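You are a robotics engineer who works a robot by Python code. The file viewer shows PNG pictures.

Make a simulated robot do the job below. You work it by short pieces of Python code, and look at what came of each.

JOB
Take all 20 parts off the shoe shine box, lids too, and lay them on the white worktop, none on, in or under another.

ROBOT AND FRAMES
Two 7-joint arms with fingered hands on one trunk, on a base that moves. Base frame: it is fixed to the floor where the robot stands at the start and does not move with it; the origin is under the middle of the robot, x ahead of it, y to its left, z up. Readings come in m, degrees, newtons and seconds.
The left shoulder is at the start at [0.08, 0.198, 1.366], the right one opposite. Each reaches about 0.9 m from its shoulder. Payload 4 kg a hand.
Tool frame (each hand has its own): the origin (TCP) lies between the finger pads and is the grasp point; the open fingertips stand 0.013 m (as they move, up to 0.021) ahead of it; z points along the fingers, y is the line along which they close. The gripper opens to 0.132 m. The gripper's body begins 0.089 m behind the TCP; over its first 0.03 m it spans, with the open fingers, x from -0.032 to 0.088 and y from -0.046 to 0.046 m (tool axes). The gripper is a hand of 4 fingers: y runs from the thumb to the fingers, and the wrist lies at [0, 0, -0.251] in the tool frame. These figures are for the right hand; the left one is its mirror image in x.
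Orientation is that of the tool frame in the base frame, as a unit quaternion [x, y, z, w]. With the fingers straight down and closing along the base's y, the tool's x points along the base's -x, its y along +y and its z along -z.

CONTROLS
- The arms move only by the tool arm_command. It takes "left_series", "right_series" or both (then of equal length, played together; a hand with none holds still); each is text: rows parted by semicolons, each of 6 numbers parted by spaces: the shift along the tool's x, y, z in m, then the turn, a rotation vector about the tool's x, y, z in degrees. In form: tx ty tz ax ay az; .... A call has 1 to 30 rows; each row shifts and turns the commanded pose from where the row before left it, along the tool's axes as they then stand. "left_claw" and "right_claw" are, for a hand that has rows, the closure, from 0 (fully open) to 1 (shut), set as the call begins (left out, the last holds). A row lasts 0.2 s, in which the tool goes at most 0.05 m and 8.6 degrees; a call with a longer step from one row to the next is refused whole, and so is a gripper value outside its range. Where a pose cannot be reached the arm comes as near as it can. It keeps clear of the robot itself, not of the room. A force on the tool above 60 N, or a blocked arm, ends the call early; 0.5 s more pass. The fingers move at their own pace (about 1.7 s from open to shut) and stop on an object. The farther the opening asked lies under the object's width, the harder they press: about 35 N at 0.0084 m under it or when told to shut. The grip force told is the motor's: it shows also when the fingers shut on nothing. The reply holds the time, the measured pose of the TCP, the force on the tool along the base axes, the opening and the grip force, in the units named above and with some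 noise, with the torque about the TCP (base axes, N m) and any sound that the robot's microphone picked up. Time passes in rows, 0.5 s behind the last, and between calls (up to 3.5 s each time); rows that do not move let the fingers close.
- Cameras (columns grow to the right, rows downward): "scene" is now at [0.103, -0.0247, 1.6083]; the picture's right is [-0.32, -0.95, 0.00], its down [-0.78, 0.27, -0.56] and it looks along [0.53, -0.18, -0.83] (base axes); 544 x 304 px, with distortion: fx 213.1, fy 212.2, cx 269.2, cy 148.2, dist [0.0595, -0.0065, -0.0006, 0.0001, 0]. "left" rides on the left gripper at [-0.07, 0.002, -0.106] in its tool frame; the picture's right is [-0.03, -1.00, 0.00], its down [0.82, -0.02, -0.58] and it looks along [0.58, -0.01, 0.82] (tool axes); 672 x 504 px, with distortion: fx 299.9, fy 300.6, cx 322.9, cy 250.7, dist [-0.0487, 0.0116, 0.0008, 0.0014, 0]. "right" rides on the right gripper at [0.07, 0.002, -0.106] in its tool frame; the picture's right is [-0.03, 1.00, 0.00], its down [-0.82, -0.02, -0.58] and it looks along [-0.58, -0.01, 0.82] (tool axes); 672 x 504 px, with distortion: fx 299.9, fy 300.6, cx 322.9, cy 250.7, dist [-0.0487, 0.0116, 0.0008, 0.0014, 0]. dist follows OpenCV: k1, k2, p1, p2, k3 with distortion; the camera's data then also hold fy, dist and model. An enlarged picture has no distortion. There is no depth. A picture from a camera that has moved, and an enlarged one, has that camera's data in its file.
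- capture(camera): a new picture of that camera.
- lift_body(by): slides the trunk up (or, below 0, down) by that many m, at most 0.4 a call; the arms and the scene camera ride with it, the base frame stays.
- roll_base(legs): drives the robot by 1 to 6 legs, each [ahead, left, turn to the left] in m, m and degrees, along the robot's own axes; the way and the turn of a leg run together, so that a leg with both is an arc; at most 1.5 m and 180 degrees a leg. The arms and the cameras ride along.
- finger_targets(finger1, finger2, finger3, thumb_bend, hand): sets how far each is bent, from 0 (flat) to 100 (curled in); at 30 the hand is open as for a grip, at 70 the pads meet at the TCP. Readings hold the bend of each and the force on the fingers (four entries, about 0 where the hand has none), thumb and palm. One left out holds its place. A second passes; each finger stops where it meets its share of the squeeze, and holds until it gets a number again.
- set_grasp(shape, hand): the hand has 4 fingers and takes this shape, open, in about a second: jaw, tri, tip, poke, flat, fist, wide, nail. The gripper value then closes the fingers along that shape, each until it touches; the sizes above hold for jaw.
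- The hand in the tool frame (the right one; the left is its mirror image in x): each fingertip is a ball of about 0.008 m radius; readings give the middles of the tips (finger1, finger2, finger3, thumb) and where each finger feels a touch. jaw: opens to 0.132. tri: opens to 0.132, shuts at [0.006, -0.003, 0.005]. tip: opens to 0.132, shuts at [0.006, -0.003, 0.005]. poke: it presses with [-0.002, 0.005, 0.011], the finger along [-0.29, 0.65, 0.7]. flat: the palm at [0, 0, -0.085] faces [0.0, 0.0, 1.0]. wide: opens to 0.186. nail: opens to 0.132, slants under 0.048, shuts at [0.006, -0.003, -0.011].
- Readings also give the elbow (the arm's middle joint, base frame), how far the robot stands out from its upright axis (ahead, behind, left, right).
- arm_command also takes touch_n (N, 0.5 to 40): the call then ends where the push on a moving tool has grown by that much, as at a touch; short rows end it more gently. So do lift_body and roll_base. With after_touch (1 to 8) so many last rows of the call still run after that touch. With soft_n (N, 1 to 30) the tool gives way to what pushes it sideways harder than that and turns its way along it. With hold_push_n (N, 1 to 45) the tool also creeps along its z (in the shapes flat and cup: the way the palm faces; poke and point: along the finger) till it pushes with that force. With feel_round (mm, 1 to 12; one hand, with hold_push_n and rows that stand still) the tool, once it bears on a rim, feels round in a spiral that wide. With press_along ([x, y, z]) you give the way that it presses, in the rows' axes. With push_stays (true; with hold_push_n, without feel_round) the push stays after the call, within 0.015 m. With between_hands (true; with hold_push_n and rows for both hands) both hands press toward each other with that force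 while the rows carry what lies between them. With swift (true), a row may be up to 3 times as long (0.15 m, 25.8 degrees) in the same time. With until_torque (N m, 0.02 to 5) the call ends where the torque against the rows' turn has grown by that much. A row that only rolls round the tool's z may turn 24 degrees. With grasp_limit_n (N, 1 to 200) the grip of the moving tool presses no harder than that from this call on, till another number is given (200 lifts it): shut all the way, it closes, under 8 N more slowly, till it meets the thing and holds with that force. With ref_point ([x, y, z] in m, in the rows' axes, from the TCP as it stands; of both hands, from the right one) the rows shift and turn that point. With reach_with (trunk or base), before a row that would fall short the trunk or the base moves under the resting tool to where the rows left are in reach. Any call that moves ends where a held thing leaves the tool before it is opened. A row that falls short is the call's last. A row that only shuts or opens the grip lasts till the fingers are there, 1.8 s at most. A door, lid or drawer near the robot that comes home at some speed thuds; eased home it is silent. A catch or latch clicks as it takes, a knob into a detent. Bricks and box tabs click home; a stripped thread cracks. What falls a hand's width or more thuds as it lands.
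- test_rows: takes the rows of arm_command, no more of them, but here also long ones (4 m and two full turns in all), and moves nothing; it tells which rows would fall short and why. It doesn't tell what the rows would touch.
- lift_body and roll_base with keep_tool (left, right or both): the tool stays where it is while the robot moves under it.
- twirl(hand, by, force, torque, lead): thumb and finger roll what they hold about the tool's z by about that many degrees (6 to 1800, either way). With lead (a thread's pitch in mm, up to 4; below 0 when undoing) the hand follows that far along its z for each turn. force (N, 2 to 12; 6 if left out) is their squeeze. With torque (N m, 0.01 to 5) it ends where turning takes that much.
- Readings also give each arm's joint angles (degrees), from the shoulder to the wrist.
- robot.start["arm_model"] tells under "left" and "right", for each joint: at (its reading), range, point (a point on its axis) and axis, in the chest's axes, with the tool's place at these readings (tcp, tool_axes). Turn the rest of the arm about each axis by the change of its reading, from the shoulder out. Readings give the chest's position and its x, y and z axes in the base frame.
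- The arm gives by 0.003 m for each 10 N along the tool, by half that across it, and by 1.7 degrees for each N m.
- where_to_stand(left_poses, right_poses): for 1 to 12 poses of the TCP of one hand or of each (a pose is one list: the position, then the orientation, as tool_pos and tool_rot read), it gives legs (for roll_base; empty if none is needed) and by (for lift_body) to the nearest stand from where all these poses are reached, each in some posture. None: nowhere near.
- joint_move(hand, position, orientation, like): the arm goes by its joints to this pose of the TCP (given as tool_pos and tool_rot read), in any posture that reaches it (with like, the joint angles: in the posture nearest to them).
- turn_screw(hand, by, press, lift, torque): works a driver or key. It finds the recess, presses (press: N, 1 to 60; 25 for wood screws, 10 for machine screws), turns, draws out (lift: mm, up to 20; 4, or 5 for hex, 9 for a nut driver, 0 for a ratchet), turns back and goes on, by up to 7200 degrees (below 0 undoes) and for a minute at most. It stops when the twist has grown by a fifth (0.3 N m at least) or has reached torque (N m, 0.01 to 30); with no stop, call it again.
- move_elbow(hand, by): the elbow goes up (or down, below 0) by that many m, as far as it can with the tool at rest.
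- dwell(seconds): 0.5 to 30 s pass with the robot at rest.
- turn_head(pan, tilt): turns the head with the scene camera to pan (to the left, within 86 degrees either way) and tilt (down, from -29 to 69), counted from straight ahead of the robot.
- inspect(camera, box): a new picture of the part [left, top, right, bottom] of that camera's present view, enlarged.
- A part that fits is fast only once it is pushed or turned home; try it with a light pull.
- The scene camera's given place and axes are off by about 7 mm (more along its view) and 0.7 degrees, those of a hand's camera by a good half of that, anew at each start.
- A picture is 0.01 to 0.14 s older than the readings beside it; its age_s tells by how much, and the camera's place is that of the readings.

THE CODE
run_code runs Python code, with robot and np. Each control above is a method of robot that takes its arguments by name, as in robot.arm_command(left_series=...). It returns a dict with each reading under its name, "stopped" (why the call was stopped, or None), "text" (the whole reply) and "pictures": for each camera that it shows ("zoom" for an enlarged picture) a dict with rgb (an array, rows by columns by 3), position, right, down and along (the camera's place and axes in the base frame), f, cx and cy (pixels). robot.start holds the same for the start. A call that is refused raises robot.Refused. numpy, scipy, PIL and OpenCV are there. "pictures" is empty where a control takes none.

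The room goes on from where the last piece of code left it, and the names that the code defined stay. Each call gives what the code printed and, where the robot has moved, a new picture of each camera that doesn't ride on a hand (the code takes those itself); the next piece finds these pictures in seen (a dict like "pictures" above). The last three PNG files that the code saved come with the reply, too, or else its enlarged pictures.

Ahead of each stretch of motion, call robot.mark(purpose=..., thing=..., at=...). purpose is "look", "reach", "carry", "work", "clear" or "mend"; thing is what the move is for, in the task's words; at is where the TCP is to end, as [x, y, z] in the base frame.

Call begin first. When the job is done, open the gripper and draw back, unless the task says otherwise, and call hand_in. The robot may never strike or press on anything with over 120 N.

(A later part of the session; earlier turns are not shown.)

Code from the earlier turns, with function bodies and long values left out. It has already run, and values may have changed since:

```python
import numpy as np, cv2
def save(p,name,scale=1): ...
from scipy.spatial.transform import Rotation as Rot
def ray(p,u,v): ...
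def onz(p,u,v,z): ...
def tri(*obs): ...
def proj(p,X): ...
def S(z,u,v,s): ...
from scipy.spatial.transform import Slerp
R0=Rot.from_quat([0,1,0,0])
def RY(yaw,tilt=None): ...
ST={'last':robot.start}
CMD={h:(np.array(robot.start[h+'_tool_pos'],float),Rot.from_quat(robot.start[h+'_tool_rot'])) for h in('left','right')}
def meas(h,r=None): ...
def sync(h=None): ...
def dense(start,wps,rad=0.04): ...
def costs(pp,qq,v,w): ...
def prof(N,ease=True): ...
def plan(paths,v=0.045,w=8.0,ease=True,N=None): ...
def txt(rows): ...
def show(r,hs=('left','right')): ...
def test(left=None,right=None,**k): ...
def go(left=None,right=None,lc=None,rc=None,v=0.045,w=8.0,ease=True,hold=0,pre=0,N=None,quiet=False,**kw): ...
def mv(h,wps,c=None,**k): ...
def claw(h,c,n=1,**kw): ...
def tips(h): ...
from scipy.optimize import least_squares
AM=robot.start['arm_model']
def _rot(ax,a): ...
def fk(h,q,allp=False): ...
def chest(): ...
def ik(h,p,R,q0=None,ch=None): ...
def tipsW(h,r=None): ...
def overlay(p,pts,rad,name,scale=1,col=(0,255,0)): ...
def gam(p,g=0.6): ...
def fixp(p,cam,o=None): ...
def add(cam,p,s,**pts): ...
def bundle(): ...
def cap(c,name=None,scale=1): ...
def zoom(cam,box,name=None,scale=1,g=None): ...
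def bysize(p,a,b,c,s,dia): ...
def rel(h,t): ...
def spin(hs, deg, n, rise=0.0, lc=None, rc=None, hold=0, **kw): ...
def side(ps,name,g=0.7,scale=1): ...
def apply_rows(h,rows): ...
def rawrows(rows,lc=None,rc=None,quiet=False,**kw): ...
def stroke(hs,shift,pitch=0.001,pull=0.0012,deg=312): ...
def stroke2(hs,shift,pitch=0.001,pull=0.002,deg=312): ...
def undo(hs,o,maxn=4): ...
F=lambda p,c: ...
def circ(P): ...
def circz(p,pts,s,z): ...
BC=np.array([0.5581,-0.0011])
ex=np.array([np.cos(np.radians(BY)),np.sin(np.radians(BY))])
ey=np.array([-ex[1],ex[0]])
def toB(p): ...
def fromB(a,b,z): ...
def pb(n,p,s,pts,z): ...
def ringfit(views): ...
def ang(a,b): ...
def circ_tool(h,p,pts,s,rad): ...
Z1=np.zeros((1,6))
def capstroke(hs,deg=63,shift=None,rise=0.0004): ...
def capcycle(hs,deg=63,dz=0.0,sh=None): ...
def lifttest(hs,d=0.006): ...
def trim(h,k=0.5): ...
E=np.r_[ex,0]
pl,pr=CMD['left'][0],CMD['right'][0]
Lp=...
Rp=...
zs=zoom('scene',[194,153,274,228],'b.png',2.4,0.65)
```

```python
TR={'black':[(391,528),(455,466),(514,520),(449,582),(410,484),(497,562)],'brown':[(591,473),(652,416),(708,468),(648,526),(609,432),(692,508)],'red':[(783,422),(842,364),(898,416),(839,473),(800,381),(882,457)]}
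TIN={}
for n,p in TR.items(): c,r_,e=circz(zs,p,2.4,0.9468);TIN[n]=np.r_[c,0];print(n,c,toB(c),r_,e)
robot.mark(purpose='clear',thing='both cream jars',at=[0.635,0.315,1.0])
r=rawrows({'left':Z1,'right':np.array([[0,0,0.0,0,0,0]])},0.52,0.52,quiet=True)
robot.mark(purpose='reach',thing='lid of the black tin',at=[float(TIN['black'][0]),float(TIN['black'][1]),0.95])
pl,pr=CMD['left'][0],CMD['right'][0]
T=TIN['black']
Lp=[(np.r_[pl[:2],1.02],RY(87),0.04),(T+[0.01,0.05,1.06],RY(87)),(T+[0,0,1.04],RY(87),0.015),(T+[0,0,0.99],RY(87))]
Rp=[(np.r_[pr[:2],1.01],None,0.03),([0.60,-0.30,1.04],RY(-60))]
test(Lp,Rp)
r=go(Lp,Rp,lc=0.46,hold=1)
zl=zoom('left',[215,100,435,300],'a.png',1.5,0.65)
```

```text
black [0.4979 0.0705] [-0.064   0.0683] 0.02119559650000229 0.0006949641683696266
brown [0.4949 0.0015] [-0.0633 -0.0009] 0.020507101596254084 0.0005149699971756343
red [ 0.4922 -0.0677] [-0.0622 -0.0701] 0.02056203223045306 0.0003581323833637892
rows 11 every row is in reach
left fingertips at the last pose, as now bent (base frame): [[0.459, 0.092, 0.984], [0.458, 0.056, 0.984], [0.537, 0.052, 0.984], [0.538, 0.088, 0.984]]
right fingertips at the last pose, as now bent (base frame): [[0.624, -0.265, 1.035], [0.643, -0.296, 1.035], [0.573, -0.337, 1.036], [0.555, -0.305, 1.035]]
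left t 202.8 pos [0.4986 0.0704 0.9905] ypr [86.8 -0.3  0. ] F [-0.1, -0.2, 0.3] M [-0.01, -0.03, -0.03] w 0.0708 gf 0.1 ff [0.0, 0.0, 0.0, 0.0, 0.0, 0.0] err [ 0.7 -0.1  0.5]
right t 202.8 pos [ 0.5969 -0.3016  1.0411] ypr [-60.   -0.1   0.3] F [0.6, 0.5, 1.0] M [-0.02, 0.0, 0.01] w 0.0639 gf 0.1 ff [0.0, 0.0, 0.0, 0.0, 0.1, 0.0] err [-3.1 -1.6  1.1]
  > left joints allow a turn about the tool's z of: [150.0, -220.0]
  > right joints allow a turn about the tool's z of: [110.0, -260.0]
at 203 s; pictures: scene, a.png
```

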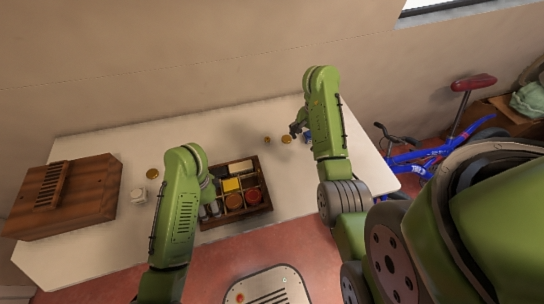

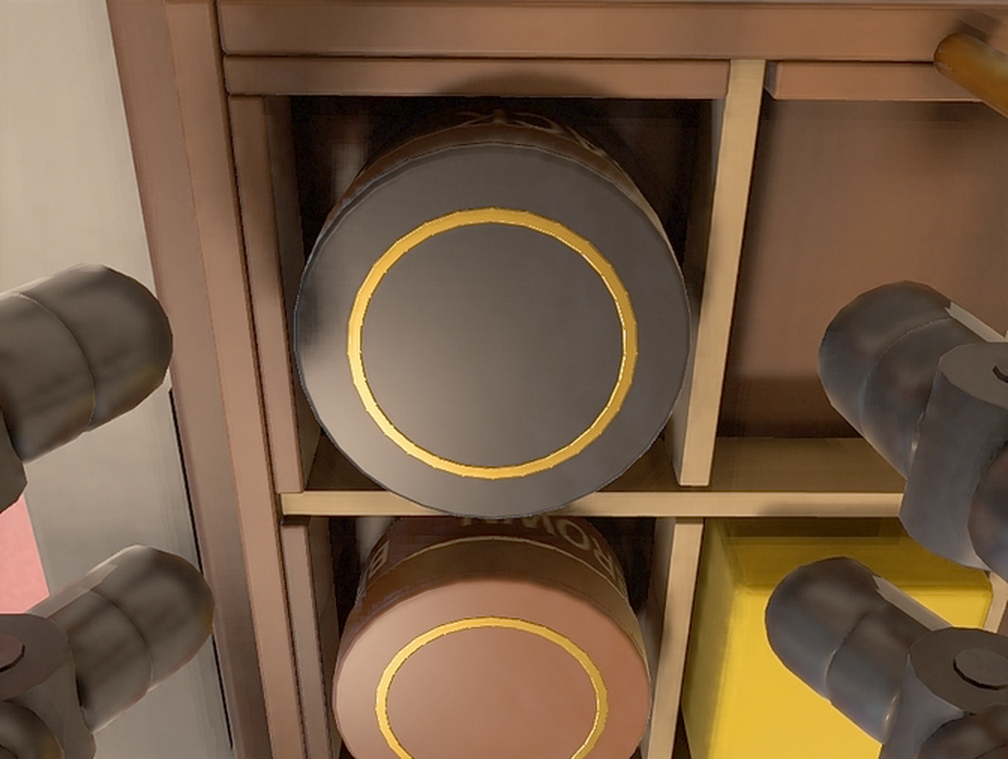

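```python
w=ringfit([(zs,2.4,TR['black']),(zl,1.5,[(354,345),(630,345),(494,215),(494,472),(395,250),(592,252),(397,435),(590,435)])]);print(w)
print(circz(zl,[(297,345),(691,345),(494,145),(494,517),(345,205),(640,205)],1.5,w[0][2]))
# skirt of the brown lid: near edge top and bottom
o,d=ray(*S(zl,492,575,1.5));Pt=o+d*(w[0][2]-o[2])/d[2]
o,d=ray(*S(zl,492,536,1.5));Pb=o+d*(Pt[1]-o[1])/d[1];print('skirt',Pt,Pb)
T=np.r_[w[0][:2],w[0][2]+0.002]
r=mv('left',[(T,RY(87))],v=0.02,touch_n=5,hold=1)
r=rawrows({'left':np.zeros((3,6))},1.0,grasp_limit_n=18);tips('left')
A=zoom('left',[205,110,435,320])
r=mv('left',[(CMD['left'][0]+[0,0,0.015],None)],v=0.005,hold=2)
side([A,zoom('left',[205,110,435,320])],'a.png')
z=zoom('scene',[190,180,250,232],'b.png',2,0.65)
```

```text
(array([0.4976, 0.0709, 0.9463, 0.0206]), array([-0.0643,  0.0686]), np.float64(0.0016012079520086632))
(array([0.4974, 0.0714]), np.float64(0.028702137346583625), np.float64(0.00017808123931537315))
skirt [0.4958 0.0313 0.9463] [0.4957 0.0313 0.9344]
left t 204.8 pos [0.4977 0.0708 0.9498] ypr [86.8 -0.2  0. ] F [0.8, -0.4, 2.7] M [0.02, 0.1, 0.0] w 0.0705 gf 0.2 ff [1.3, 1.3, 0.0, 0.0, 0.1, 0.0] err [ 0.1 -0.1  1.5]
  > left_touch: [[-0.0187, 0.0431, 0.0127], [0.0183, 0.0422, 0.0131], -, -]
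  > left joints allow a turn about the tool's z of: [150.0, -220.0]
left t 206.8 pos [0.4961 0.0719 0.949 ] ypr [87.   0.   0.5] F [-4.9, 4.2, 5.2] M [0.12, 0.35, 0.0] w 0.0512 gf 18.0 ff [17.1, 17.6, 10.6, 0.1, 16.0, 0.0] err [-1.5  1.   0.7]
  > left_mean force: [-2.22, 0.95, 4.24]
  > left_touch: [[-0.0203, 0.0395, 0.0142], [0.0173, 0.0408, 0.0136], [0.0153, -0.0239, 0.0031], [-0.0178, -0.0247, 0.0046]]
  > right_mean force: [-0.13, 0.08, -0.03]
  > left joints allow a turn about the tool's z of: [150.0, -220.0]
left tip w 0.0512 [[-0.0177, 0.04, 0.0049], [0.0183, 0.0387, 0.0051], [0.0179, -0.0276, 0.0043], [-0.0191, -0.0287, 0.0041]] [51.0, 51.0, 58.0, 56.0]
left t 208.3 pos [0.4975 0.0729 0.9628] ypr [86.9 -0.1 -0.1] F [-0.5, -0.5, -1.0] M [-0.01, 0.03, -0.01] w 0.0398 gf 17.9 ff [24.7, 17.3, 12.5, 0.0, 16.6, 0.0] err [-0.1  2.  -0.5]
  > left_mean force: [0.0, 0.37, -0.7]
  > left_touch: [[-0.0156, 0.03, 0.0121], [0.0149, 0.0294, 0.0116], [0.0153, -0.0166, 0.0025], [-0.0173, -0.0181, 0.0041]]
  > right_mean force: [-0.09, -0.2, -0.05]
  > left joints allow a turn about the tool's z of: [150.0, -220.0]
at 208 s; pictures: scene, a.png, b.png
```

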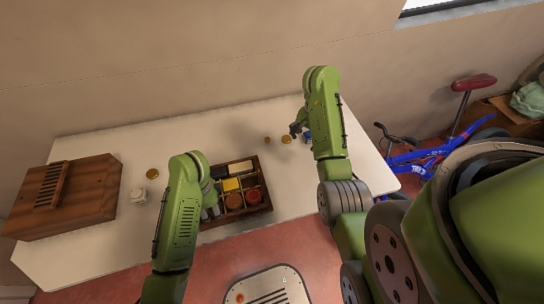

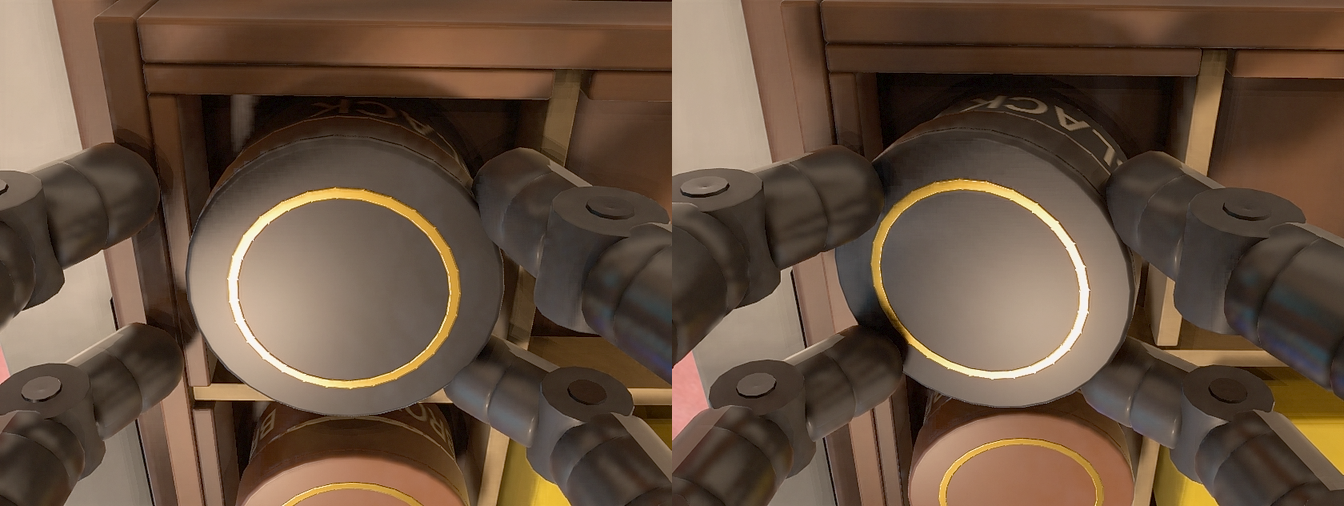

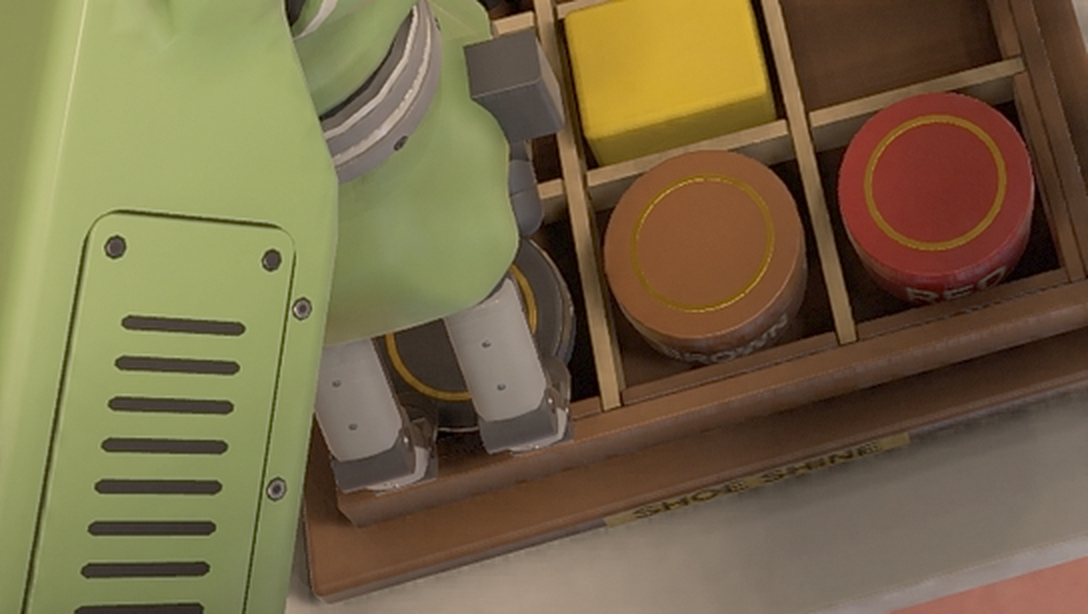

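```python
zl=zoom('left',[205,110,435,320],'a.png',1.5,0.65);tips('left')
def goldpts(p,roi=None):
    im=p['rgb'].astype(int);m=((im[...,0]-im[...,2])>70)&(im[...,0]>140)&(im[...,1]>0.62*im[...,0])
    if roi is not None:
        k=np.zeros_like(m);k[roi[1]:roi[3],roi[0]:roi[2]]=1;m&=k
    v,u=np.nonzero(m);return np.c_[u,v],m
def circle3d(p,uv,rad,c0,n0=(0,0)):
    uv=uv[np.random.RandomState(0).permutation(len(uv))[:300]]
    o=p['position'];D=np.array([ray(p,u,v)[1] for u,v in uv])
    def f(x):
        n=np.array([x[3],x[4],1.]);n/=np.linalg.norm(n);t=((x[:3]-o)@n)/(D@n);P=o+D*t[:,None]
        return (np.linalg.norm(P-x[:3],axis=1)-rad)*1000
    s=least_squares(f,np.r_[c0,n0],x_scale=[.001]*3+[.02]*2,loss='soft_l1',f_scale=0.7)
    n=np.array([s.x[3],s.x[4],1.]);return s.x[:3],n/np.linalg.norm(n),np.median(np.abs(s.fun))
uv,m=goldpts(zl,(180,165,440,395));print(len(uv))
for n0 in((-0.3,0),(0.3,0),(0,0.3)):
    c,n,e=circle3d(zl,uv,0.0206,meas('left')[0]+[0,0,-0.004],n0);print(c,n,np.degrees(np.arccos(n[2])),e)
def RH(az,pitch):
    # right holder: fingers point along azimuth az, pitched down; camera side (+x) up
    z=np.array([np.cos(np.radians(az))*np.cos(np.radians(pitch)),np.sin(np.radians(az))*np.cos(np.radians(pitch)),-np.sin(np.radians(pitch))])
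    y=np.array([np.sin(np.radians(az)),-np.cos(np.radians(az)),0]);x=np.cross(y,z)
    return Rot.from_matrix(np.c_[x,y,z])
print(RH(0,25).as_matrix(),(RH(0,90)*R0.inv()).as_euler('ZYX',degrees=True))
for spot in((0.555,-0.195),(0.465,-0.19),(0.455,-0.275)):
    print(spot,'left',[round(ik('left',[*spot,z],RY(87))[1],1) for z in(0.935,1.0,1.04)])
    for az in(0,30,60,90):
        print('   ',az,[(pt,round(ik('right',[*spot,0.93],RH(az,pt))[1],1),ik('right',[*spot,0.93],RH(az,pt))[0].round(0).tolist()) for pt in(25,)])
```

```text
left tip w 0.0398 [[-0.0179, 0.0306, 0.005], [0.0174, 0.0305, 0.0042], [0.0173, -0.0208, 0.0035], [-0.0191, -0.0229, 0.0033]] [57.0, 57.0, 63.0, 59.0]
3200
[0.4887 0.0706 0.954 ] [-0.2558  0.0434  0.9657] 15.039711419336987 0.4662711560486227
[0.4887 0.0706 0.954 ] [-0.2558  0.0434  0.9657] 15.039713180396005 0.46627116134908586
[0.4887 0.0706 0.954 ] [-0.2558  0.0434  0.9657] 15.039712240476357 0.46627115750260373
[[ 0.4226  0.      0.9063]
 [ 0.     -1.      0.    ]
 [ 0.9063  0.     -0.4226]] [-180.    0.    0.]
(0.555, -0.195) left [np.float64(0.0), np.float64(0.0), np.float64(0.0)]
    0 [(25, np.float64(251.8), [43.0, -6.0, -12.0, 143.0, 163.0, 138.0, 171.0])]
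    30 [(25, np.float64(195.3), [60.0, -6.0, -12.0, 122.0, 163.0, 163.0, 116.0])]
    60 [(25, np.float64(114.9), [43.0, 10.0, -12.0, 98.0, 163.0, 163.0, 103.0])]
    90 [(25, np.float64(26.7), [32.0, 25.0, -12.0, 71.0, 163.0, 163.0, 84.0])]
(0.465, -0.19) left [np.float64(0.0), np.float64(0.0), np.float64(0.0)]
    0 [(25, np.float64(141.4), [106.0, -38.0, -12.0, 129.0, 163.0, 163.0, 88.0])]
    30 [(25, np.float64(98.1), [102.0, -35.0, -12.0, 120.0, 163.0, 161.0, 73.0])]
    60 [(25, np.float64(66.6), [56.0, -6.0, -12.0, 107.0, 163.0, 163.0, 92.0])]
    90 [(25, np.float64(0.0), [38.0, -14.0, 40.0, 51.0, 163.0, 160.0, 80.0])]
(0.455, -0.275) left [np.float64(0.0), np.float64(0.0), np.float64(0.0)]
    0 [(25, np.float64(136.1), [106.0, -28.0, -12.0, 127.0, 163.0, 163.0, 94.0])]
    30 [(25, np.float64(91.7), [87.0, -15.0, -12.0, 114.0, 163.0, 163.0, 89.0])]
    60 [(25, np.float64(25.4), [61.0, -10.0, 16.0, 79.0, 163.0, 163.0, 86.0])]
    90 [(25, np.float64(0.0), [48.0, -4.0, 54.0, 18.0, 150.0, 163.0, 61.0])]
at 208 s; pictures: a.png
```

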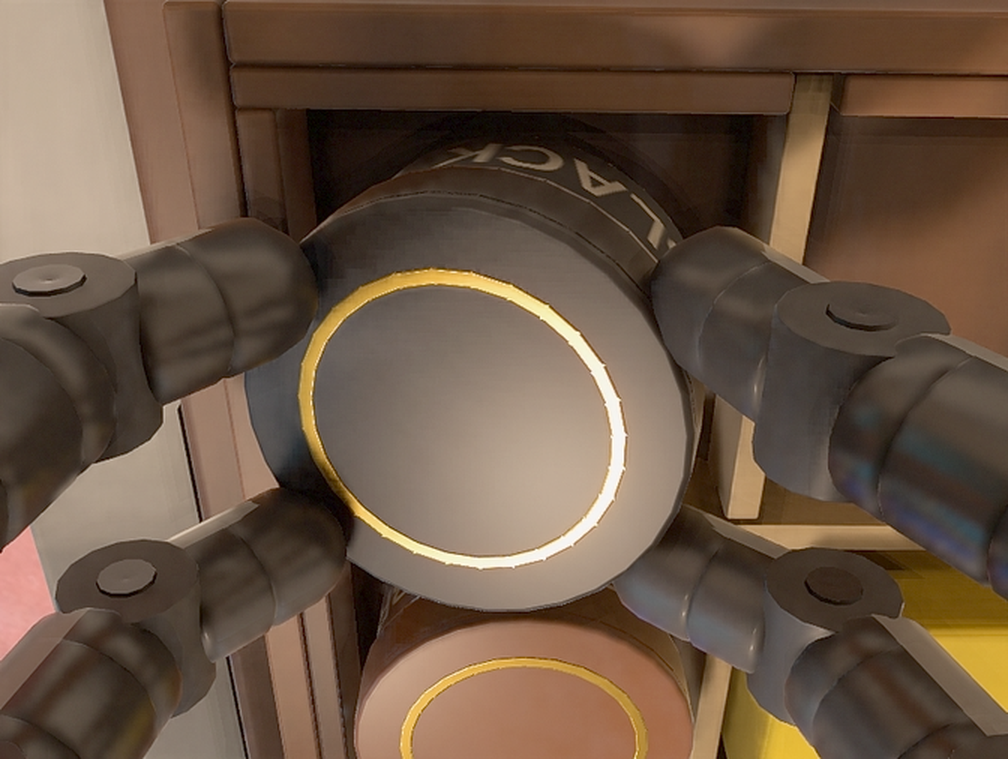

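```python
def ikall(h,p,R,n=14,seed=0):
    rs=np.random.RandomState(seed);rg=np.array(AM[h]['range']);sols=[]
    for k in range(n):
        q0=rs.uniform(rg[:,0]*0.8,rg[:,1]*0.8);q0[:4]=[0,-20,40,60]+rs.normal(0,12,4)
        q,e=ik(h,p,R,q0)
        if e>0.5: q,e=ik(h,p,R,q)
        if e<0.5: sols.append(q)
    return sols
print(ST['last']['right_joint angles'])
for spot in((0.555,-0.195),(0.465,-0.20)):
  for az in(0,30,55):
    for flip in(0,180):
        R=RH(az,27)*Rot.from_euler('z',flip,degrees=True)
        s=ikall('right',[*spot,0.93],R,8)
        print(spot,az,flip,[q.round(0).astype(int).tolist() for q in s[:4]])
```

```text
[13.9, -10.5, 69.8, 52.6, 121.9, 145.7, 77.8]
(0.555, -0.195) 0 0 [[-1, -60, 55, 76, -5, -9, 100], [-1, -58, 51, 79, -4, -10, 99], [-1, -62, 57, 74, -6, -8, 100], [-1, -48, 31, 94, 0, -16, 98]]
(0.555, -0.195) 0 180 [[-1, -64, 63, 70, -9, -6, -77], [-1, -48, 32, 93, 0, -16, -82], [-1, -50, 36, 91, -1, -15, -82], [-1, -51, 37, 89, -1, -14, -82]]
(0.555, -0.195) 30 0 [[31, -48, 53, 71, 86, -68, 18], [31, -48, 52, 72, 86, -68, 18], [31, -58, 74, 51, 89, -65, 8], [31, -42, 41, 80, 84, -70, 22]]
(0.555, -0.195) 30 180 [[31, -57, 72, 54, -127, 65, -26], [31, -47, 51, 72, -132, 68, -19], [31, -51, 58, 66, -130, 67, -21], [31, -41, 38, 82, 84, -70, -158]]
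(0.555, -0.195) 55 0 [[36, -31, 57, 50, 95, -102, 19], [36, -33, 61, 46, 95, -101, 17], [36, -36, 72, 33, 94, -99, 12], [36, -25, 42, 64, 96, -105, 24]]
(0.555, -0.195) 55 180 [[36, -33, 63, 44, -148, 101, -46], [36, -28, 47, 60, -150, 104, -43], [36, -33, 61, 46, -148, 101, -46], [36, -23, 36, 69, 97, -106, -154]]
(0.465, -0.2) 0 0 [[2, -65, 35, 97, 29, -5, 62], [2, -65, 35, 97, 29, -5, 62], [2, -65, 35, 97, 29, -5, 62], [2, -65, 35, 97, -153, 5, -120]]
(0.465, -0.2) 0 180 [[2, -65, 35, 97, -153, 5, 60], [2, -65, 35, 97, -154, 5, 60], [2, -58, 22, 105, 19, -7, -106], [2, -65, 35, 97, 29, -5, -118]]
(0.465, -0.2) 30 0 [[52, -60, 52, 79, 92, -89, 12], [52, -53, 40, 88, 92, -90, 16], [52, -65, 62, 71, 93, -87, 9], [52, -53, 39, 89, 92, -91, 16]]
(0.465, -0.2) 30 180 [[52, -63, 59, 73, -139, 88, -41], [52, -57, 48, 82, -140, 89, -39], [52, -49, 32, 93, -142, 91, -36], [52, -52, 38, 90, 92, -91, -163]]
(0.465, -0.2) 55 0 [[50, -45, 60, 60, 100, -118, 19], [50, -35, 38, 78, 103, -123, 27], [50, -51, 76, 44, 97, -113, 11], [50, -39, 46, 72, 102, -121, 25]]
(0.465, -0.2) 55 180 [[50, -53, 81, 38, -157, 112, -64], [50, -46, 61, 59, -160, 118, -61], [50, -46, 63, 57, -160, 117, -61], [50, -36, 39, 77, 103, -122, -153]]
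at 208 s; pictures: none, as the robot has not moved
```

```python
def camtool(h):
    s=-1 if h=='left' else 1
    p=dict(position=np.array([0.07*s,0.002,-0.106]),right=np.array([-0.026,s*0.9997,0.0]),down=np.array([-0.816*s,-0.021,-0.5775]),along=np.array([-0.5775*s,-0.015,0.816]),f=299.9,fy=300.6,cx=322.9,cy=250.7,dist=np.array([-0.0487,0.0116,0.0008,0.0014,0]))
    return fixp(p,h)
ct=camtool('left')
def onx(u,v,s,x):
    o,d=ray(*S(ct,u,v,s));return (o+d*(x-o[0])/d[0]).round(4)
for X in(-0.027,-0.029):
    print('w.05 distal near',onx(283,279,1.5,X),onx(660,294,1.5,X),'far',onx(316,405,1.5,X+0.036),onx(647,409,1.5,X+0.036),'middle',onx(177,349,1.5,X-0.001))
    print('w.085 distal near',onx(221,286,1.5,X),onx(720,298,1.5,X),'far',onx(262,411,1.5,X+0.036),'middle',onx(127,369,1.5,X-0.001))
    print('w.132 distal near',onx(113,192,1,X),onx(533,200,1,X),'middle',onx(87,243,1,X-0.001))
    print('w.069 distal',onx(298,340,1.8,X),'middle',onx(176,433,1.8,X-0.001))
sc=cap('scene');u,v=proj(sc,meas('right')[0]+[0,0,0.05]);z=zoom('scene',[u-30,v-30,u+30,v+25],'a.png',2,0.7)
rp=cap('right');lp=cap('left');save(gam(rp,0.7),'b.png',1.3);save(gam(lp,0.7),'c.png',1.3)
```

```text
w.05 distal near [-0.027   0.0492 -0.0107] [-0.027  -0.0378 -0.0145] far [ 0.009   0.0476 -0.0126] [ 0.009  -0.0441 -0.0116] middle [-0.028   0.0556 -0.0433]
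w.085 distal near [-0.027   0.0618 -0.015 ] [-0.027  -0.0513 -0.0157] far [ 0.009   0.0615 -0.0157] middle [-0.028   0.0604 -0.0496]
w.132 distal near [-0.027   0.0729 -0.0165] [-0.027  -0.0703 -0.0155] middle [-0.028   0.0606 -0.0483]
w.069 distal [-0.027   0.0563 -0.0133] middle [-0.028   0.0587 -0.0471]
w.05 distal near [-0.029   0.047  -0.0153] [-0.029  -0.0359 -0.0189] far [ 0.007   0.0465 -0.0151] [ 0.007  -0.0429 -0.014 ] middle [-0.03    0.053  -0.0464]
w.085 distal near [-0.029   0.0591 -0.0194] [-0.029  -0.0488 -0.02  ] far [ 0.007  0.06  -0.018] middle [-0.03    0.0576 -0.0524]
w.132 distal near [-0.029   0.0696 -0.0208] [-0.029  -0.0668 -0.0199] middle [-0.03    0.0578 -0.0512]
w.069 distal [-0.029   0.0538 -0.0178] middle [-0.03   0.056 -0.05 ]
at 208 s; pictures: a.png, b.png, c.png
```

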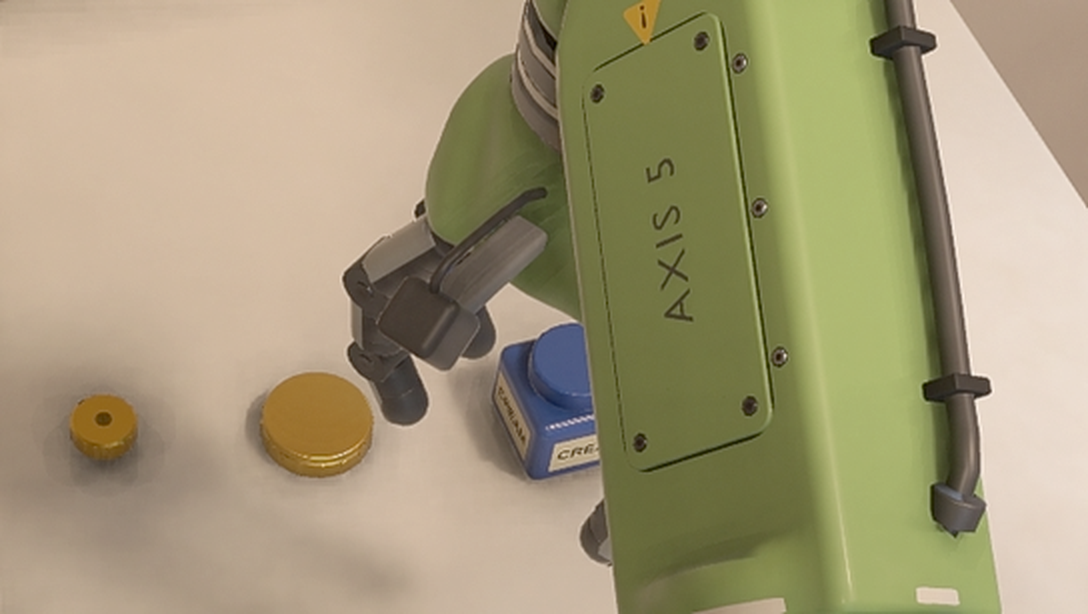

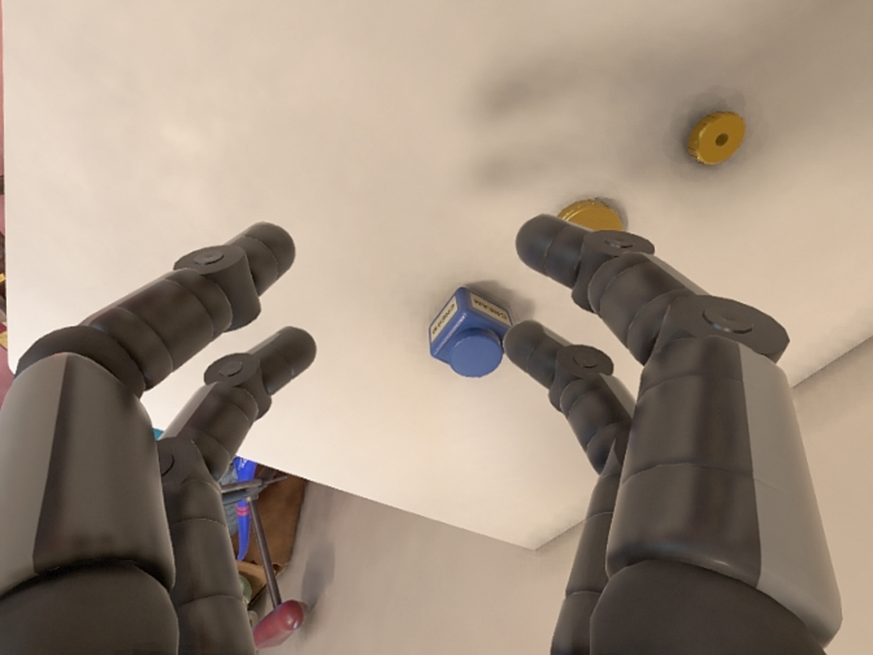

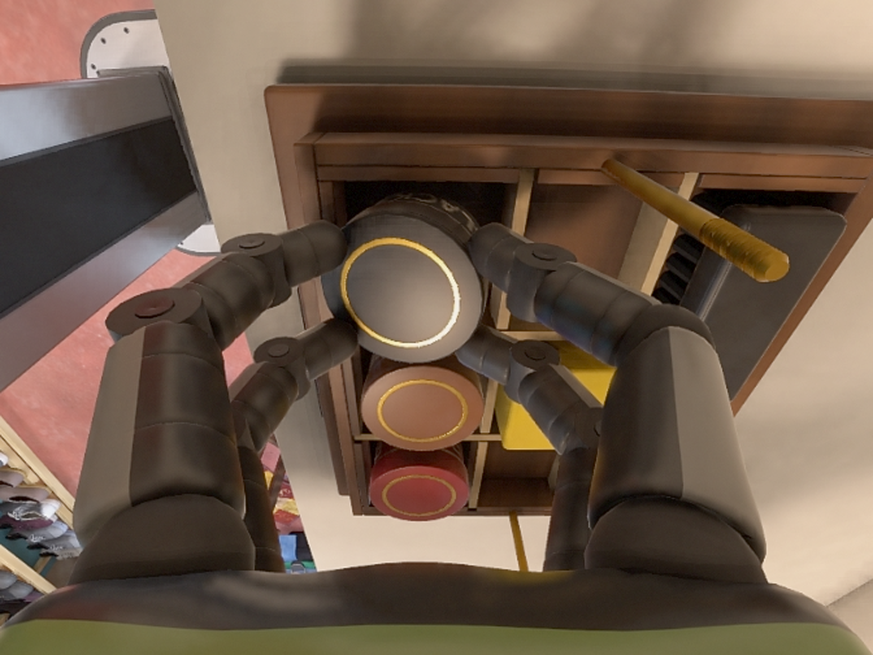

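```python
def handmodel(h,yA,yB):
    # A: pair on the camera side (finger1, thumb), B: the other pair; returns spheres (x,y,z,r) in the tool frame
    s=-1 if h=='left' else 1;Sp=[]
    def seg(a,b,r,n=5):
        for t in np.linspace(0,1,n): Sp.append([*(np.array(a)*(1-t)+np.array(b)*t),r])
    for x,yt in((0.018*s,yA),(-0.018*s,yB)):
        for g in(1,-1):
            yd=np.interp(yt,[0.008,0.032,0.05,0.074,0.10],[0.027,0.047,0.059,0.071,0.088]);ym=np.interp(yt,[0.008,0.032,0.05,0.074,0.1],[0.048,0.055,0.059,0.061,0.066])
            seg([x,g*yt,0.005],[x,g*yd,-0.014],0.0088);seg([x,g*yd,-0.014],[x,g*ym,-0.048],0.0105,6);seg([x,g*ym,-0.048],[x,g*0.032,-0.09],0.012,7)
    for z in(-0.10,-0.115,-0.13):
        for x in(-0.02,0,0.02):
            for y in(-0.031,-0.01,0.01,0.031): Sp.append([x,y,z,0.015])
    seg([0.035*s,0,-0.125],[0.075*s,0,-0.113],0.017);seg([0,0,-0.15],[0,0,-0.19],0.042,3);seg([0,0,-0.22],[0,0,-0.26],0.065,3)
    return np.array(Sp)
def placeS(Sp,p,R): return np.c_[np.array(p)+R.apply(Sp[:,:3]),Sp[:,3]]
def gap(A,B):
    d=np.linalg.norm(A[:,None,:3]-B[None,:,:3],axis=2)-A[:,None,3]-B[None,:,3];i,j=np.unravel_index(d.argmin(),d.shape);return d.min(),i,j
def holdpose(spot,az,pitch,h=0.011):
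    R=RH(az,pitch);return np.array([spot[0],spot[1],0.9+h])-R.apply([-0.018,0,0.005]),R
for pitch in(12,16,20,25,30):
  for yA in(0.074,0.10):
    p,R=holdpose((0,0),0,pitch);H=placeS(handmodel('right',yA,0.034),p,R);row=[]
    for rel_ in(90,75,60,30,0):
        for yl in(0.031,):
            L=placeS(handmodel('left',yl,yl),[0,0,0.932],RY(rel_));row.append(round(gap(H,L)[0]*1000,1))
    print(pitch,yA,'gap for left yaw 90,75,60,30,0:',row,'table',round((H[:,2]-H[:,3]-0.9).min()*1000,1))
```

```text
12 0.074 gap for left yaw 90,75,60,30,0: [np.float64(9.0), np.float64(2.8), np.float64(0.6), np.float64(-1.8), np.float64(-1.3)] table 2.2
12 0.1 gap for left yaw 90,75,60,30,0: [np.float64(10.2), np.float64(5.1), np.float64(1.7), np.float64(-1.8), np.float64(1.8)] table 2.2
16 0.074 gap for left yaw 90,75,60,30,0: [np.float64(5.3), np.float64(-0.0), np.float64(-2.7), np.float64(-2.1), np.float64(-2.6)] table 2.2
16 0.1 gap for left yaw 90,75,60,30,0: [np.float64(5.8), np.float64(1.7), np.float64(0.6), np.float64(-2.1), np.float64(1.1)] table 2.2
20 0.074 gap for left yaw 90,75,60,30,0: [np.float64(1.0), np.float64(-3.9), np.float64(-5.2), np.float64(-4.9), np.float64(-4.1)] table 2.2
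20 0.1 gap for left yaw 90,75,60,30,0: [np.float64(1.7), np.float64(-3.1), np.float64(-3.1), np.float64(-3.7), np.float64(0.4)] table 2.2
25 0.074 gap for left yaw 90,75,60,30,0: [np.float64(-2.7), np.float64(-9.6), np.float64(-10.4), np.float64(-10.9), np.float64(-6.1)] table 2.2
25 0.1 gap for left yaw 90,75,60,30,0: [np.float64(-2.3), np.float64(-8.4), np.float64(-8.4), np.float64(-9.2), np.float64(-1.6)] table 2.2
30 0.074 gap for left yaw 90,75,60,30,0: [np.float64(-7.1), np.float64(-12.8), np.float64(-15.5), np.float64(-15.3), np.float64(-9.0)] table 2.2
30 0.1 gap for left yaw 90,75,60,30,0: [np.float64(-7.1), np.float64(-11.3), np.float64(-14.2), np.float64(-13.2), np.float64(-5.5)] table 2.2
at 208 s; pictures: none, as the robot has not moved
```

```python
AZ,PIT=35,13
SITES=[(0.555,-0.207),(0.468,-0.198),(0.458,-0.288)]
qg=[31,-48,53,71,86,-68,18]
for s in SITES:
    p,R=holdpose(s,AZ,PIT);q,e=ik('right',p,R,qg);cp,cR=chest();P=fk('right',q,True)@cR.T+cp
    pb_=p-R.apply([0,0,0.07]);q2,e2=ik('right',pb_,R,q)
    print(s,q.round(0),round(e,1),'back',q2.round(0),round(e2,1),'elbow',P[3].round(3),'wrist',P[5].round(3),'left',[round(ik('left',[*s,z],RY(AZ+90))[1],1) for z in(0.93,1.04)])
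p,R=holdpose(SITES[0],AZ,PIT)
pre=p-R.apply([0,0,0.085])+[0,0,0.075]
q1,e=ik('right',pre,R,qg);q0=np.array(ST['last']['right_joint angles']);print(pre,q0,q1.round(0),e)
for t in np.linspace(0,1,11):
    q=q0+(q1-q0)*t;a,b=fk('right',q);print(round(t,1),(cR@a+cp).round(3),'z',(cR@b)[:,2].round(2),'x',(cR@b)[:,0].round(2))
```

```text
(0.555, -0.207) [ 41. -36.  44.  60. 108. -86.   5.] 0.0 back [  58.  -40.   48.   62.  111. -107.   13.] 0.0 elbow [ 0.151 -0.171  1.135] wrist [ 0.354 -0.348  0.986] left [np.float64(0.0), np.float64(0.0)]
(0.468, -0.198) [  59.  -49.   48.   65.  110. -106.    7.] 0.0 back [  80.  -51.   57.   59.  117. -136.   19.] 0.0 elbow [ 0.133 -0.119  1.154] wrist [ 0.267 -0.339  0.986] left [np.float64(0.0), np.float64(0.0)]
(0.458, -0.288) [  72.  -36.   51.   51.  114. -124.   16.] 0.0 back [  86.  -35.   59.   42.  122. -146.   26.] 0.0 elbow [ 0.175 -0.178  1.143] wrist [ 0.257 -0.429  0.986] left [np.float64(0.0), np.float64(0.0)]
[ 0.4865 -0.255   1.0238] [ 13.9 -10.5  69.8  52.6 121.9 145.7  77.8] [  62.  -52.   62.   70.  115. -116.   27.] 0.00014504755106573055
0.0 [ 0.598 -0.301  1.041] z [ 0.  0. -1.] x [-0.5   0.87  0.  ]
0.1 [ 0.594 -0.421  1.03 ] z [ 0.08 -0.35 -0.93] x [-0.68  0.67 -0.31]
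0.2 [ 0.593 -0.519  1.05 ] z [ 0.18 -0.64 -0.75] x [-0.82  0.33 -0.48]
0.3 [ 0.597 -0.584  1.087] z [ 0.31 -0.81 -0.5 ] x [-0.89 -0.06 -0.46]
0.4 [ 0.606 -0.611  1.129] z [ 0.48 -0.85 -0.24] x [-0.87 -0.41 -0.27]
0.5 [ 0.617 -0.6    1.161] z [ 0.66 -0.75 -0.02] x [-0.75 -0.66  0.03]
0.6 [ 0.625 -0.557  1.174] z [ 0.82 -0.55  0.11] x [-0.55 -0.75  0.37]
0.7 [ 0.621 -0.49   1.163] z [ 0.95 -0.28  0.15] x [-0.31 -0.68  0.67]
0.8 [ 0.599 -0.411  1.13 ] z [1.   0.02 0.08] x [-0.06 -0.47  0.88]
0.9 [ 0.554 -0.329  1.081] z [ 0.95  0.31 -0.05] x [ 0.11 -0.18  0.98]
1.0 [ 0.486 -0.255  1.024] z [ 0.8   0.56 -0.22] x [0.18 0.13 0.97]
at 208 s; pictures: none, as the robot has not moved
```

```python
for s in((0.555,-0.23),(0.47,-0.21),(0.47,-0.29)):
  for az in(-60,-45,-30,-15,0,45,60,70):
    p,R=holdpose(s,az,13);sol=ikall('right',p,R,10);out=[]
    for sg in(1,-1):
        c=[q for q in sol if q[5]*sg>0]
        if c:
            rg=np.array(AM['right']['range']);q=max(c,key=lambda q:np.minimum(q-rg[:,0],rg[:,1]-q).min());P=fk('right',q,True)@cR.T+cp
            out.append(str(q.round(0).astype(int).tolist())+' el'+str(P[3].round(2)))
    print(s,az,out)
```

```text
(0.555, -0.23) -60 ['[-36, -15, 28, 59, 68, 111, -17] el[ 0.21 -0.18  1.11]', '[-36, -18, 36, 52, -40, -111, -123] el[ 0.21 -0.18  1.12]']
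(0.555, -0.23) -45 ['[-35, -21, 15, 79, 73, 92, -14] el[ 0.15 -0.22  1.1 ]', '[-35, -30, 36, 64, -54, -91, -135] el[ 0.16 -0.21  1.12]']
(0.555, -0.23) -30 ['[-30, -39, 35, 73, 73, 67, -1] el[ 0.11 -0.24  1.13]', '[-30, -38, 32, 75, -70, -67, -145] el[ 0.11 -0.24  1.13]']
(0.555, -0.23) -15 ['[-13, -44, 30, 81, 65, 33, 17] el[ 0.06 -0.23  1.14]', '[-13, -41, 22, 87, -96, -33, -149] el[ 0.06 -0.23  1.13]']
(0.555, -0.23) 0 ['[14, -56, 52, 65, -47, 24, 120] el[ 0.07 -0.17  1.17]', '[14, -31, 1, 100, 121, -18, -26] el[ 0.04 -0.16  1.13]']
(0.555, -0.23) 45 ['[46, -27, 51, 42, -134, 103, 124] el[ 0.2  -0.21  1.14]', '[46, -21, 33, 59, 110, -105, 14] el[ 0.19 -0.21  1.12]']
(0.555, -0.23) 60 ['[44, -12, 47, 29, -149, 119, 111] el[ 0.25 -0.26  1.15]', '[44, -8, 31, 47, 115, -122, 19] el[ 0.24 -0.25  1.13]']
(0.555, -0.23) 70 ['[42, 1, 39, 23, -159, 129, 101] el[ 0.28 -0.29  1.16]', '[42, 3, 27, 37, 117, -132, 20] el[ 0.27 -0.28  1.14]']
(0.47, -0.21) -60 ['[-51, -32, 48, 50, 64, 129, -19] el[ 0.18 -0.2   1.14]', '[-51, -32, 48, 51, -23, -129, -106] el[ 0.18 -0.2   1.14]']
(0.47, -0.21) -45 ['[-55, -31, 20, 82, 66, 116, -19] el[ 0.13 -0.26  1.12]', '[-55, -39, 38, 69, -36, -115, -118] el[ 0.14 -0.26  1.13]']
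(0.47, -0.21) -30 ['[-56, -37, 13, 93, 71, 97, -10] el[ 0.1  -0.31  1.13]', '[-56, -44, 27, 84, -50, -97, -128] el[ 0.11 -0.31  1.14]']
(0.47, -0.21) -15 ['[-45, -45, 11, 98, 70, 67, 5] el[ 0.05 -0.33  1.16]', '[-45, -49, 18, 93, -73, -68, -137] el[ 0.05 -0.33  1.16]']
(0.47, -0.21) 0 ['[16, -60, 32, 85, -47, 29, 116] el[-0.   -0.15  1.18]', '[16, -44, 1, 104, 140, -25, -43] el[-0.02 -0.14  1.16]']
(0.47, -0.21) 45 ['[58, -42, 55, 51, -147, 118, 112] el[ 0.16 -0.16  1.15]', '[58, -27, 20, 80, 116, -122, 22] el[ 0.15 -0.15  1.11]']
(0.47, -0.21) 60 ['[53, -30, 55, 39, -161, 132, 100] el[ 0.19 -0.21  1.15]', '[53, -26, 43, 52, 119, -135, 23] el[ 0.19 -0.2   1.13]']
(0.47, -0.21) 70 ['[50, -22, 58, 25, 117, -140, 17] el[ 0.22 -0.25  1.16]']
(0.47, -0.29) -60 ['[-36, -31, 24, 79, 68, 112, -17] el[ 0.12 -0.24  1.12]', '[-36, -39, 40, 66, -40, -110, -121] el[ 0.13 -0.24  1.13]']
(0.47, -0.29) -45 ['[-35, -41, 24, 85, 72, 91, -7] el[ 0.08 -0.27  1.14]', '[-35, -45, 31, 80, -55, -91, -132] el[ 0.08 -0.27  1.14]']
(0.47, -0.29) -30 ['[-22, -48, 20, 92, 69, 59, 8] el[ 0.02 -0.26  1.16]', '[-22, -50, 23, 90, -80, -59, -139] el[ 0.02 -0.26  1.16]']
(0.47, -0.29) -15 ['[29, -60, 36, 82, -44, 27, 115] el[ 0.02 -0.11  1.18]', '[29, -42, 1, 104, 140, -22, -44] el[ 0.01 -0.1   1.16]']
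(0.47, -0.29) 0 ['[65, -57, 43, 74, -110, 73, 133] el[ 0.12 -0.07  1.17]', '[65, -41, 11, 96, 108, -73, 0] el[ 0.11 -0.05  1.14]']
(0.47, -0.29) 45 ['[66, -28, 54, 38, -158, 129, 103] el[ 0.19 -0.23  1.15]', '[66, -25, 46, 46, 117, -131, 20] el[ 0.19 -0.22  1.14]']
(0.47, -0.29) 60 ['[61, -12, 43, 35, 122, -146, 26] el[ 0.22 -0.27  1.14]']
(0.47, -0.29) 70 ['[57, -2, 44, 20, 122, -153, 24] el[ 0.25 -0.31  1.16]']
at 208 s; pictures: none, as the robot has not moved
```

```python
def boxgap(Sp):
    b=(Sp[:,:2]-BC)@np.c_[ex,ey];z=Sp[:,2]
    def bd(ha,hb,top): return np.sqrt(np.maximum(np.abs(b[:,0])-ha,0)**2+np.maximum(np.abs(b[:,1])-hb,0)**2+np.maximum(z-top,0)**2)-Sp[:,3]
    rod=np.min([np.sqrt(b[:,0]**2+(b[:,1]-s*0.107)**2+np.maximum(z-1.012,0)**2)-0.003-Sp[:,3] for s in(1,-1)],0)
    return min(bd(0.121,0.129,0.915).min(),bd(0.108,0.115,0.937).min(),rod.min())
def cylgap(Sp,c,r,top):
    d=np.linalg.norm(Sp[:,:2]-np.array(c)[:2],axis=1);return (np.sqrt(np.maximum(d-r,0)**2+np.maximum(Sp[:,2]-top,0)**2)-Sp[:,3]).min()
HM=handmodel('right',0.074,0.044);LM=handmodel('left',0.04,0.04)
cands=[]
for x in np.arange(0.44,0.60,0.01):
  for y in np.arange(-0.36,-0.195,0.01):
    if np.hypot(x-0.181,y-0.196)>0.578: continue
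    for az in(-35,-25,-15):
        p,R=holdpose((x,y),az,13);H=np.vstack([placeS(HM,p-R.apply([0,0,d]),R) for d in(0,0.04)]);L=placeS(LM,[x,y,0.932],RY(az+90))
        A=np.vstack([H,L]);g=boxgap(A)
        if g>0.008: cands.append((x,y,az,g,A))
print(len(cands))
G=np.array([[cylgap(c[4],d[:2],0.0285,0.931) for d in cands] for c in cands]);g=np.array([c[3] for c in cands])
best=[]
for i in range(len(cands)):
    for j in range(len(cands)):
        m=min(g[i],g[j],G[j,i])
        if m<0.006: continue
        v=np.minimum(np.minimum(g,G[:,i]),np.minimum(G[:,j],m));k=v.argmax();best.append((v[k],i,j,k))
best.sort(reverse=True)
for v,i,j,k in best[:6]: print(round(v,4),[np.round(cands[n][:3],3).tolist() for n in(i,j,k)])
```

```text
242
0.0151 [[0.57, -0.23, -15.0], [0.46, -0.31, -15.0], [0.44, -0.22, -25.0]]
0.0151 [[0.57, -0.23, -15.0], [0.46, -0.31, -25.0], [0.44, -0.22, -25.0]]
0.0151 [[0.57, -0.23, -15.0], [0.46, -0.31, -35.0], [0.44, -0.22, -25.0]]
0.0151 [[0.56, -0.23, -15.0], [0.46, -0.31, -15.0], [0.44, -0.22, -25.0]]
0.0151 [[0.56, -0.23, -15.0], [0.46, -0.31, -25.0], [0.44, -0.22, -25.0]]
0.0151 [[0.56, -0.23, -15.0], [0.46, -0.31, -35.0], [0.44, -0.22, -25.0]]
at 208 s; pictures: none, as the robot has not moved
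```

```python
SITES=[((0.56,-0.23),-15),((0.46,-0.31),-32),((0.447,-0.22),-25)]
def ikpath(h,pl,q=None,verbose=True):
    q=np.array(q if q is not None else ST['last'][h+'_joint angles'],float);out=[]
    for p,R in zip(pl[1],pl[2]):
        q,e=ik(h,p,R,q);out.append((q.round(0).astype(int).tolist(),round(e,1)))
    if verbose:
        for o in out[::3]+[out[-1]]: print('  ',h,o)
    return out
(sx,sy),az=SITES[0];p,R=holdpose((sx,sy),az,13)
back=np.array([np.cos(np.radians(az)),np.sin(np.radians(az)),0])
pre=p-0.075*back+[0,0,0.012]
print(p,pre,np.degrees((CMD['right'][1].inv()*R).magnitude()))
Rmid=Slerp([0,1],Rot.concatenate([CMD['right'][1],R]))
Rp=[([0.53,-0.31,1.03],Rmid(0.55)),(pre+[0,-0.02,0.035],Rmid(0.9)),(pre,R)]
pl=plan({'right':Rp});ikpath('right',pl['right'])
print(min(boxgap(placeS(handmodel('right',0.074,0.074),a,b)) for a,b in zip(pl['right'][1],pl['right'][2])),min((placeS(handmodel('right',0.074,0.074),a,b)@[0,0,1,-1]).min() for a,b in zip(pl['right'][1],pl['right'][2])))
test(right=Rp+[(p,R)])
for s,az in SITES[1:]:
    p2,R2=holdpose(s,az,13);b2=np.array([np.cos(np.radians(az)),np.sin(np.radians(az)),0]);test(right=Rp+[(p2-0.07*b2,R2),(p2,R2)],v=0.06,w=12)
```

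```text
[ 0.5592 -0.2298  0.9297] [ 0.4868 -0.2104  0.9417] 145.14591094683837
   right ([14, -10, 69, 52, 122, 146, 78], np.float64(0.0))
   right ([22, -17, 63, 69, 137, 142, 93], np.float64(0.0))
   right ([31, -24, 54, 87, 159, 131, 114], np.float64(0.0))
   right ([37, 4, -12, 135, 163, 136, 130], np.float64(34.7))
   right ([26, -9, -10, 146, 163, 113, 171], np.float64(98.5))
   right ([37, -14, -2, 146, 163, 126, 171], np.float64(173.2))
   right ([53, -21, 5, 146, 163, 139, 171], np.float64(263.7))
   right ([61, -25, 5, 146, 163, 143, 171], np.float64(297.4))
0.005280691589781852 0.9142
rows 21 right hand would fall short: row 8, 9, 10, 11, 12, 13, 14, 15, 16, 17, 18, 19, 20 (row 8: joint 5 at its end (1 is at the shoulder); short by 0.005 m and 6.0 degrees; another posture of the arm reaches the last pose; with reach_with the robot looks for a place from which the rows are in reach)
right fingertips at the last pose, as now bent (base frame): [[0.557, -0.272, 0.947], [0.55, -0.27, 0.912], [0.569, -0.192, 0.912], [0.578, -0.194, 0.948]]
rows 17 right hand would fall short: row 6, 7, 8, 9, 10, 11, 12, 13, 14, 15, 16, 17 (row 6: joint 5 at its end (1 is at the shoulder); short by 0.005 m and 7.0 degrees; another posture of the arm reaches the last pose; with reach_with the robot looks for a place from which the rows are in reach)
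right fingertips at the last pose, as now bent (base frame): [[0.446, -0.35, 0.946], [0.439, -0.345, 0.911], [0.48, -0.277, 0.912], [0.488, -0.282, 0.948]]
rows 16 right hand would fall short: row 6, 7, 8, 9, 10, 11, 12, 13, 14, 15, 16 (row 6: joint 5 at its end (1 is at the shoulder); short by 0.008 m and 10.0 degrees; another posture of the arm reaches the last pose; with reach_with the robot looks for a place from which the rows are in reach)
right fingertips at the last pose, as now bent (base frame): [[0.437, -0.261, 0.947], [0.43, -0.258, 0.912], [0.463, -0.185, 0.912], [0.471, -0.189, 0.948]]
at 208 s; pictures: scene
```

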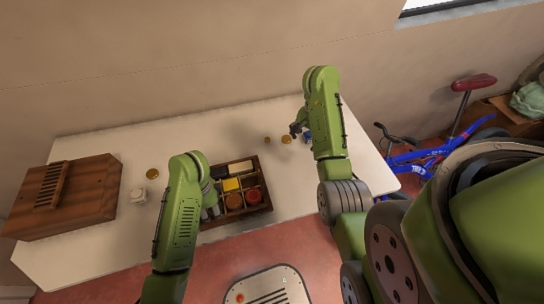

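```python
def jointwps(h,p1,R1,qguess,n=8,blend=0.7,lift=0.0):
    cp,cR=chest();q0=np.array(ST['last'][h+'_joint angles'],float);q1,e=ik(h,p1,R1,qguess)
    p0=CMD[h][0];w=[]
    for t in np.linspace(0,1,n+1)[1:-1]:
        a,b=fk(h,q0+(q1-q0)*t);a=cR@a+cp;line=p0+(np.array(p1)-p0)*t
        w.append((a+(line-a)*blend+[0,0,lift*np.sin(np.pi*t)],Rot.from_matrix(cR@b),0.02))
    print('goal joints',q1.round(0),round(e,1));return w+[(np.array(p1),R1)]
(sx,sy),az=SITES[0];p,R=holdpose((sx,sy),az,13)
pre=p-0.065*back+[0,-0.008,0.025]
Rp=jointwps('right',pre,R,[-25,-45,25,88,68,55,5],blend=0.6,lift=0.01)
for w in Rp: print(w[0].round(3))
pl=plan({'right':Rp});ikpath('right',pl['right'])
def clear(h,pl,yA,yB):
    M=handmodel(h,yA,yB);Ss=[placeS(M,a,b) for a,b in zip(pl[1],pl[2])]
    print(h,'box gap',round(min(boxgap(s) for s in Ss),4),'table gap',round(min((s[s[:,0]>0.37]@[0,0,1,-1]).min() for s in Ss)-0.9,4))
clear('right',pl['right'],0.074,0.074)
test(right=Rp+[(p,R)])
for s,az in SITES[1:]:
    p2,R2=holdpose(s,az,13);b2=np.array([np.cos(np.radians(az)),np.sin(np.radians(az)),0]);test(right=Rp+[(p2-0.065*b2+[0,0,0.02],R2),(p2,R2)])
```

```text
goal joints [-27. -52.  25.  94.  71.  48.   8.] 0.0
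[ 0.582 -0.304  1.019]
[ 0.567 -0.306  1.004]
[ 0.554 -0.306  0.995]
[ 0.544 -0.3    0.99 ]
[ 0.536 -0.289  0.985]
[ 0.528 -0.271  0.978]
[ 0.515 -0.247  0.968]
[ 0.496 -0.221  0.955]
   right ([14, -10, 69, 52, 122, 146, 78], np.float64(0.0))
   right ([7, -15, 72, 52, 114, 139, 70], np.float64(0.0))
   right ([-1, -22, 73, 53, 106, 130, 62], np.float64(0.0))
   right ([-8, -29, 73, 54, 99, 121, 55], np.float64(0.0))
   right ([-14, -36, 72, 55, 93, 112, 48], np.float64(0.0))
   right ([-20, -43, 71, 57, 88, 103, 42], np.float64(0.0))
   right ([-26, -50, 70, 58, 83, 94, 36], np.float64(0.0))
   right ([-30, -58, 69, 59, 77, 84, 30], np.float64(0.0))
   right ([-32, -64, 68, 60, 71, 73, 25], np.float64(0.0))
   right ([-30, -65, 55, 72, 66, 57, 18], np.float64(0.0))
   right ([-27, -65, 50, 76, 64, 49, 16], np.float64(0.0))
right box gap 0.0214 table gap 0.0064
rows 30 every row is in reach
right fingertips at the last pose, as now bent (base frame): [[0.557, -0.272, 0.947], [0.55, -0.27, 0.912], [0.569, -0.192, 0.912], [0.578, -0.195, 0.948]]
rows 32 every row is in reach
right fingertips at the last pose, as now bent (base frame): [[0.446, -0.35, 0.946], [0.439, -0.346, 0.911], [0.481, -0.277, 0.912], [0.488, -0.282, 0.948]]
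rows 32 every row is in reach
right fingertips at the last pose, as now bent (base frame): [[0.437, -0.261, 0.947], [0.43, -0.258, 0.912], [0.463, -0.185, 0.912], [0.471, -0.189, 0.948]]
at 208 s; pictures: scene
```

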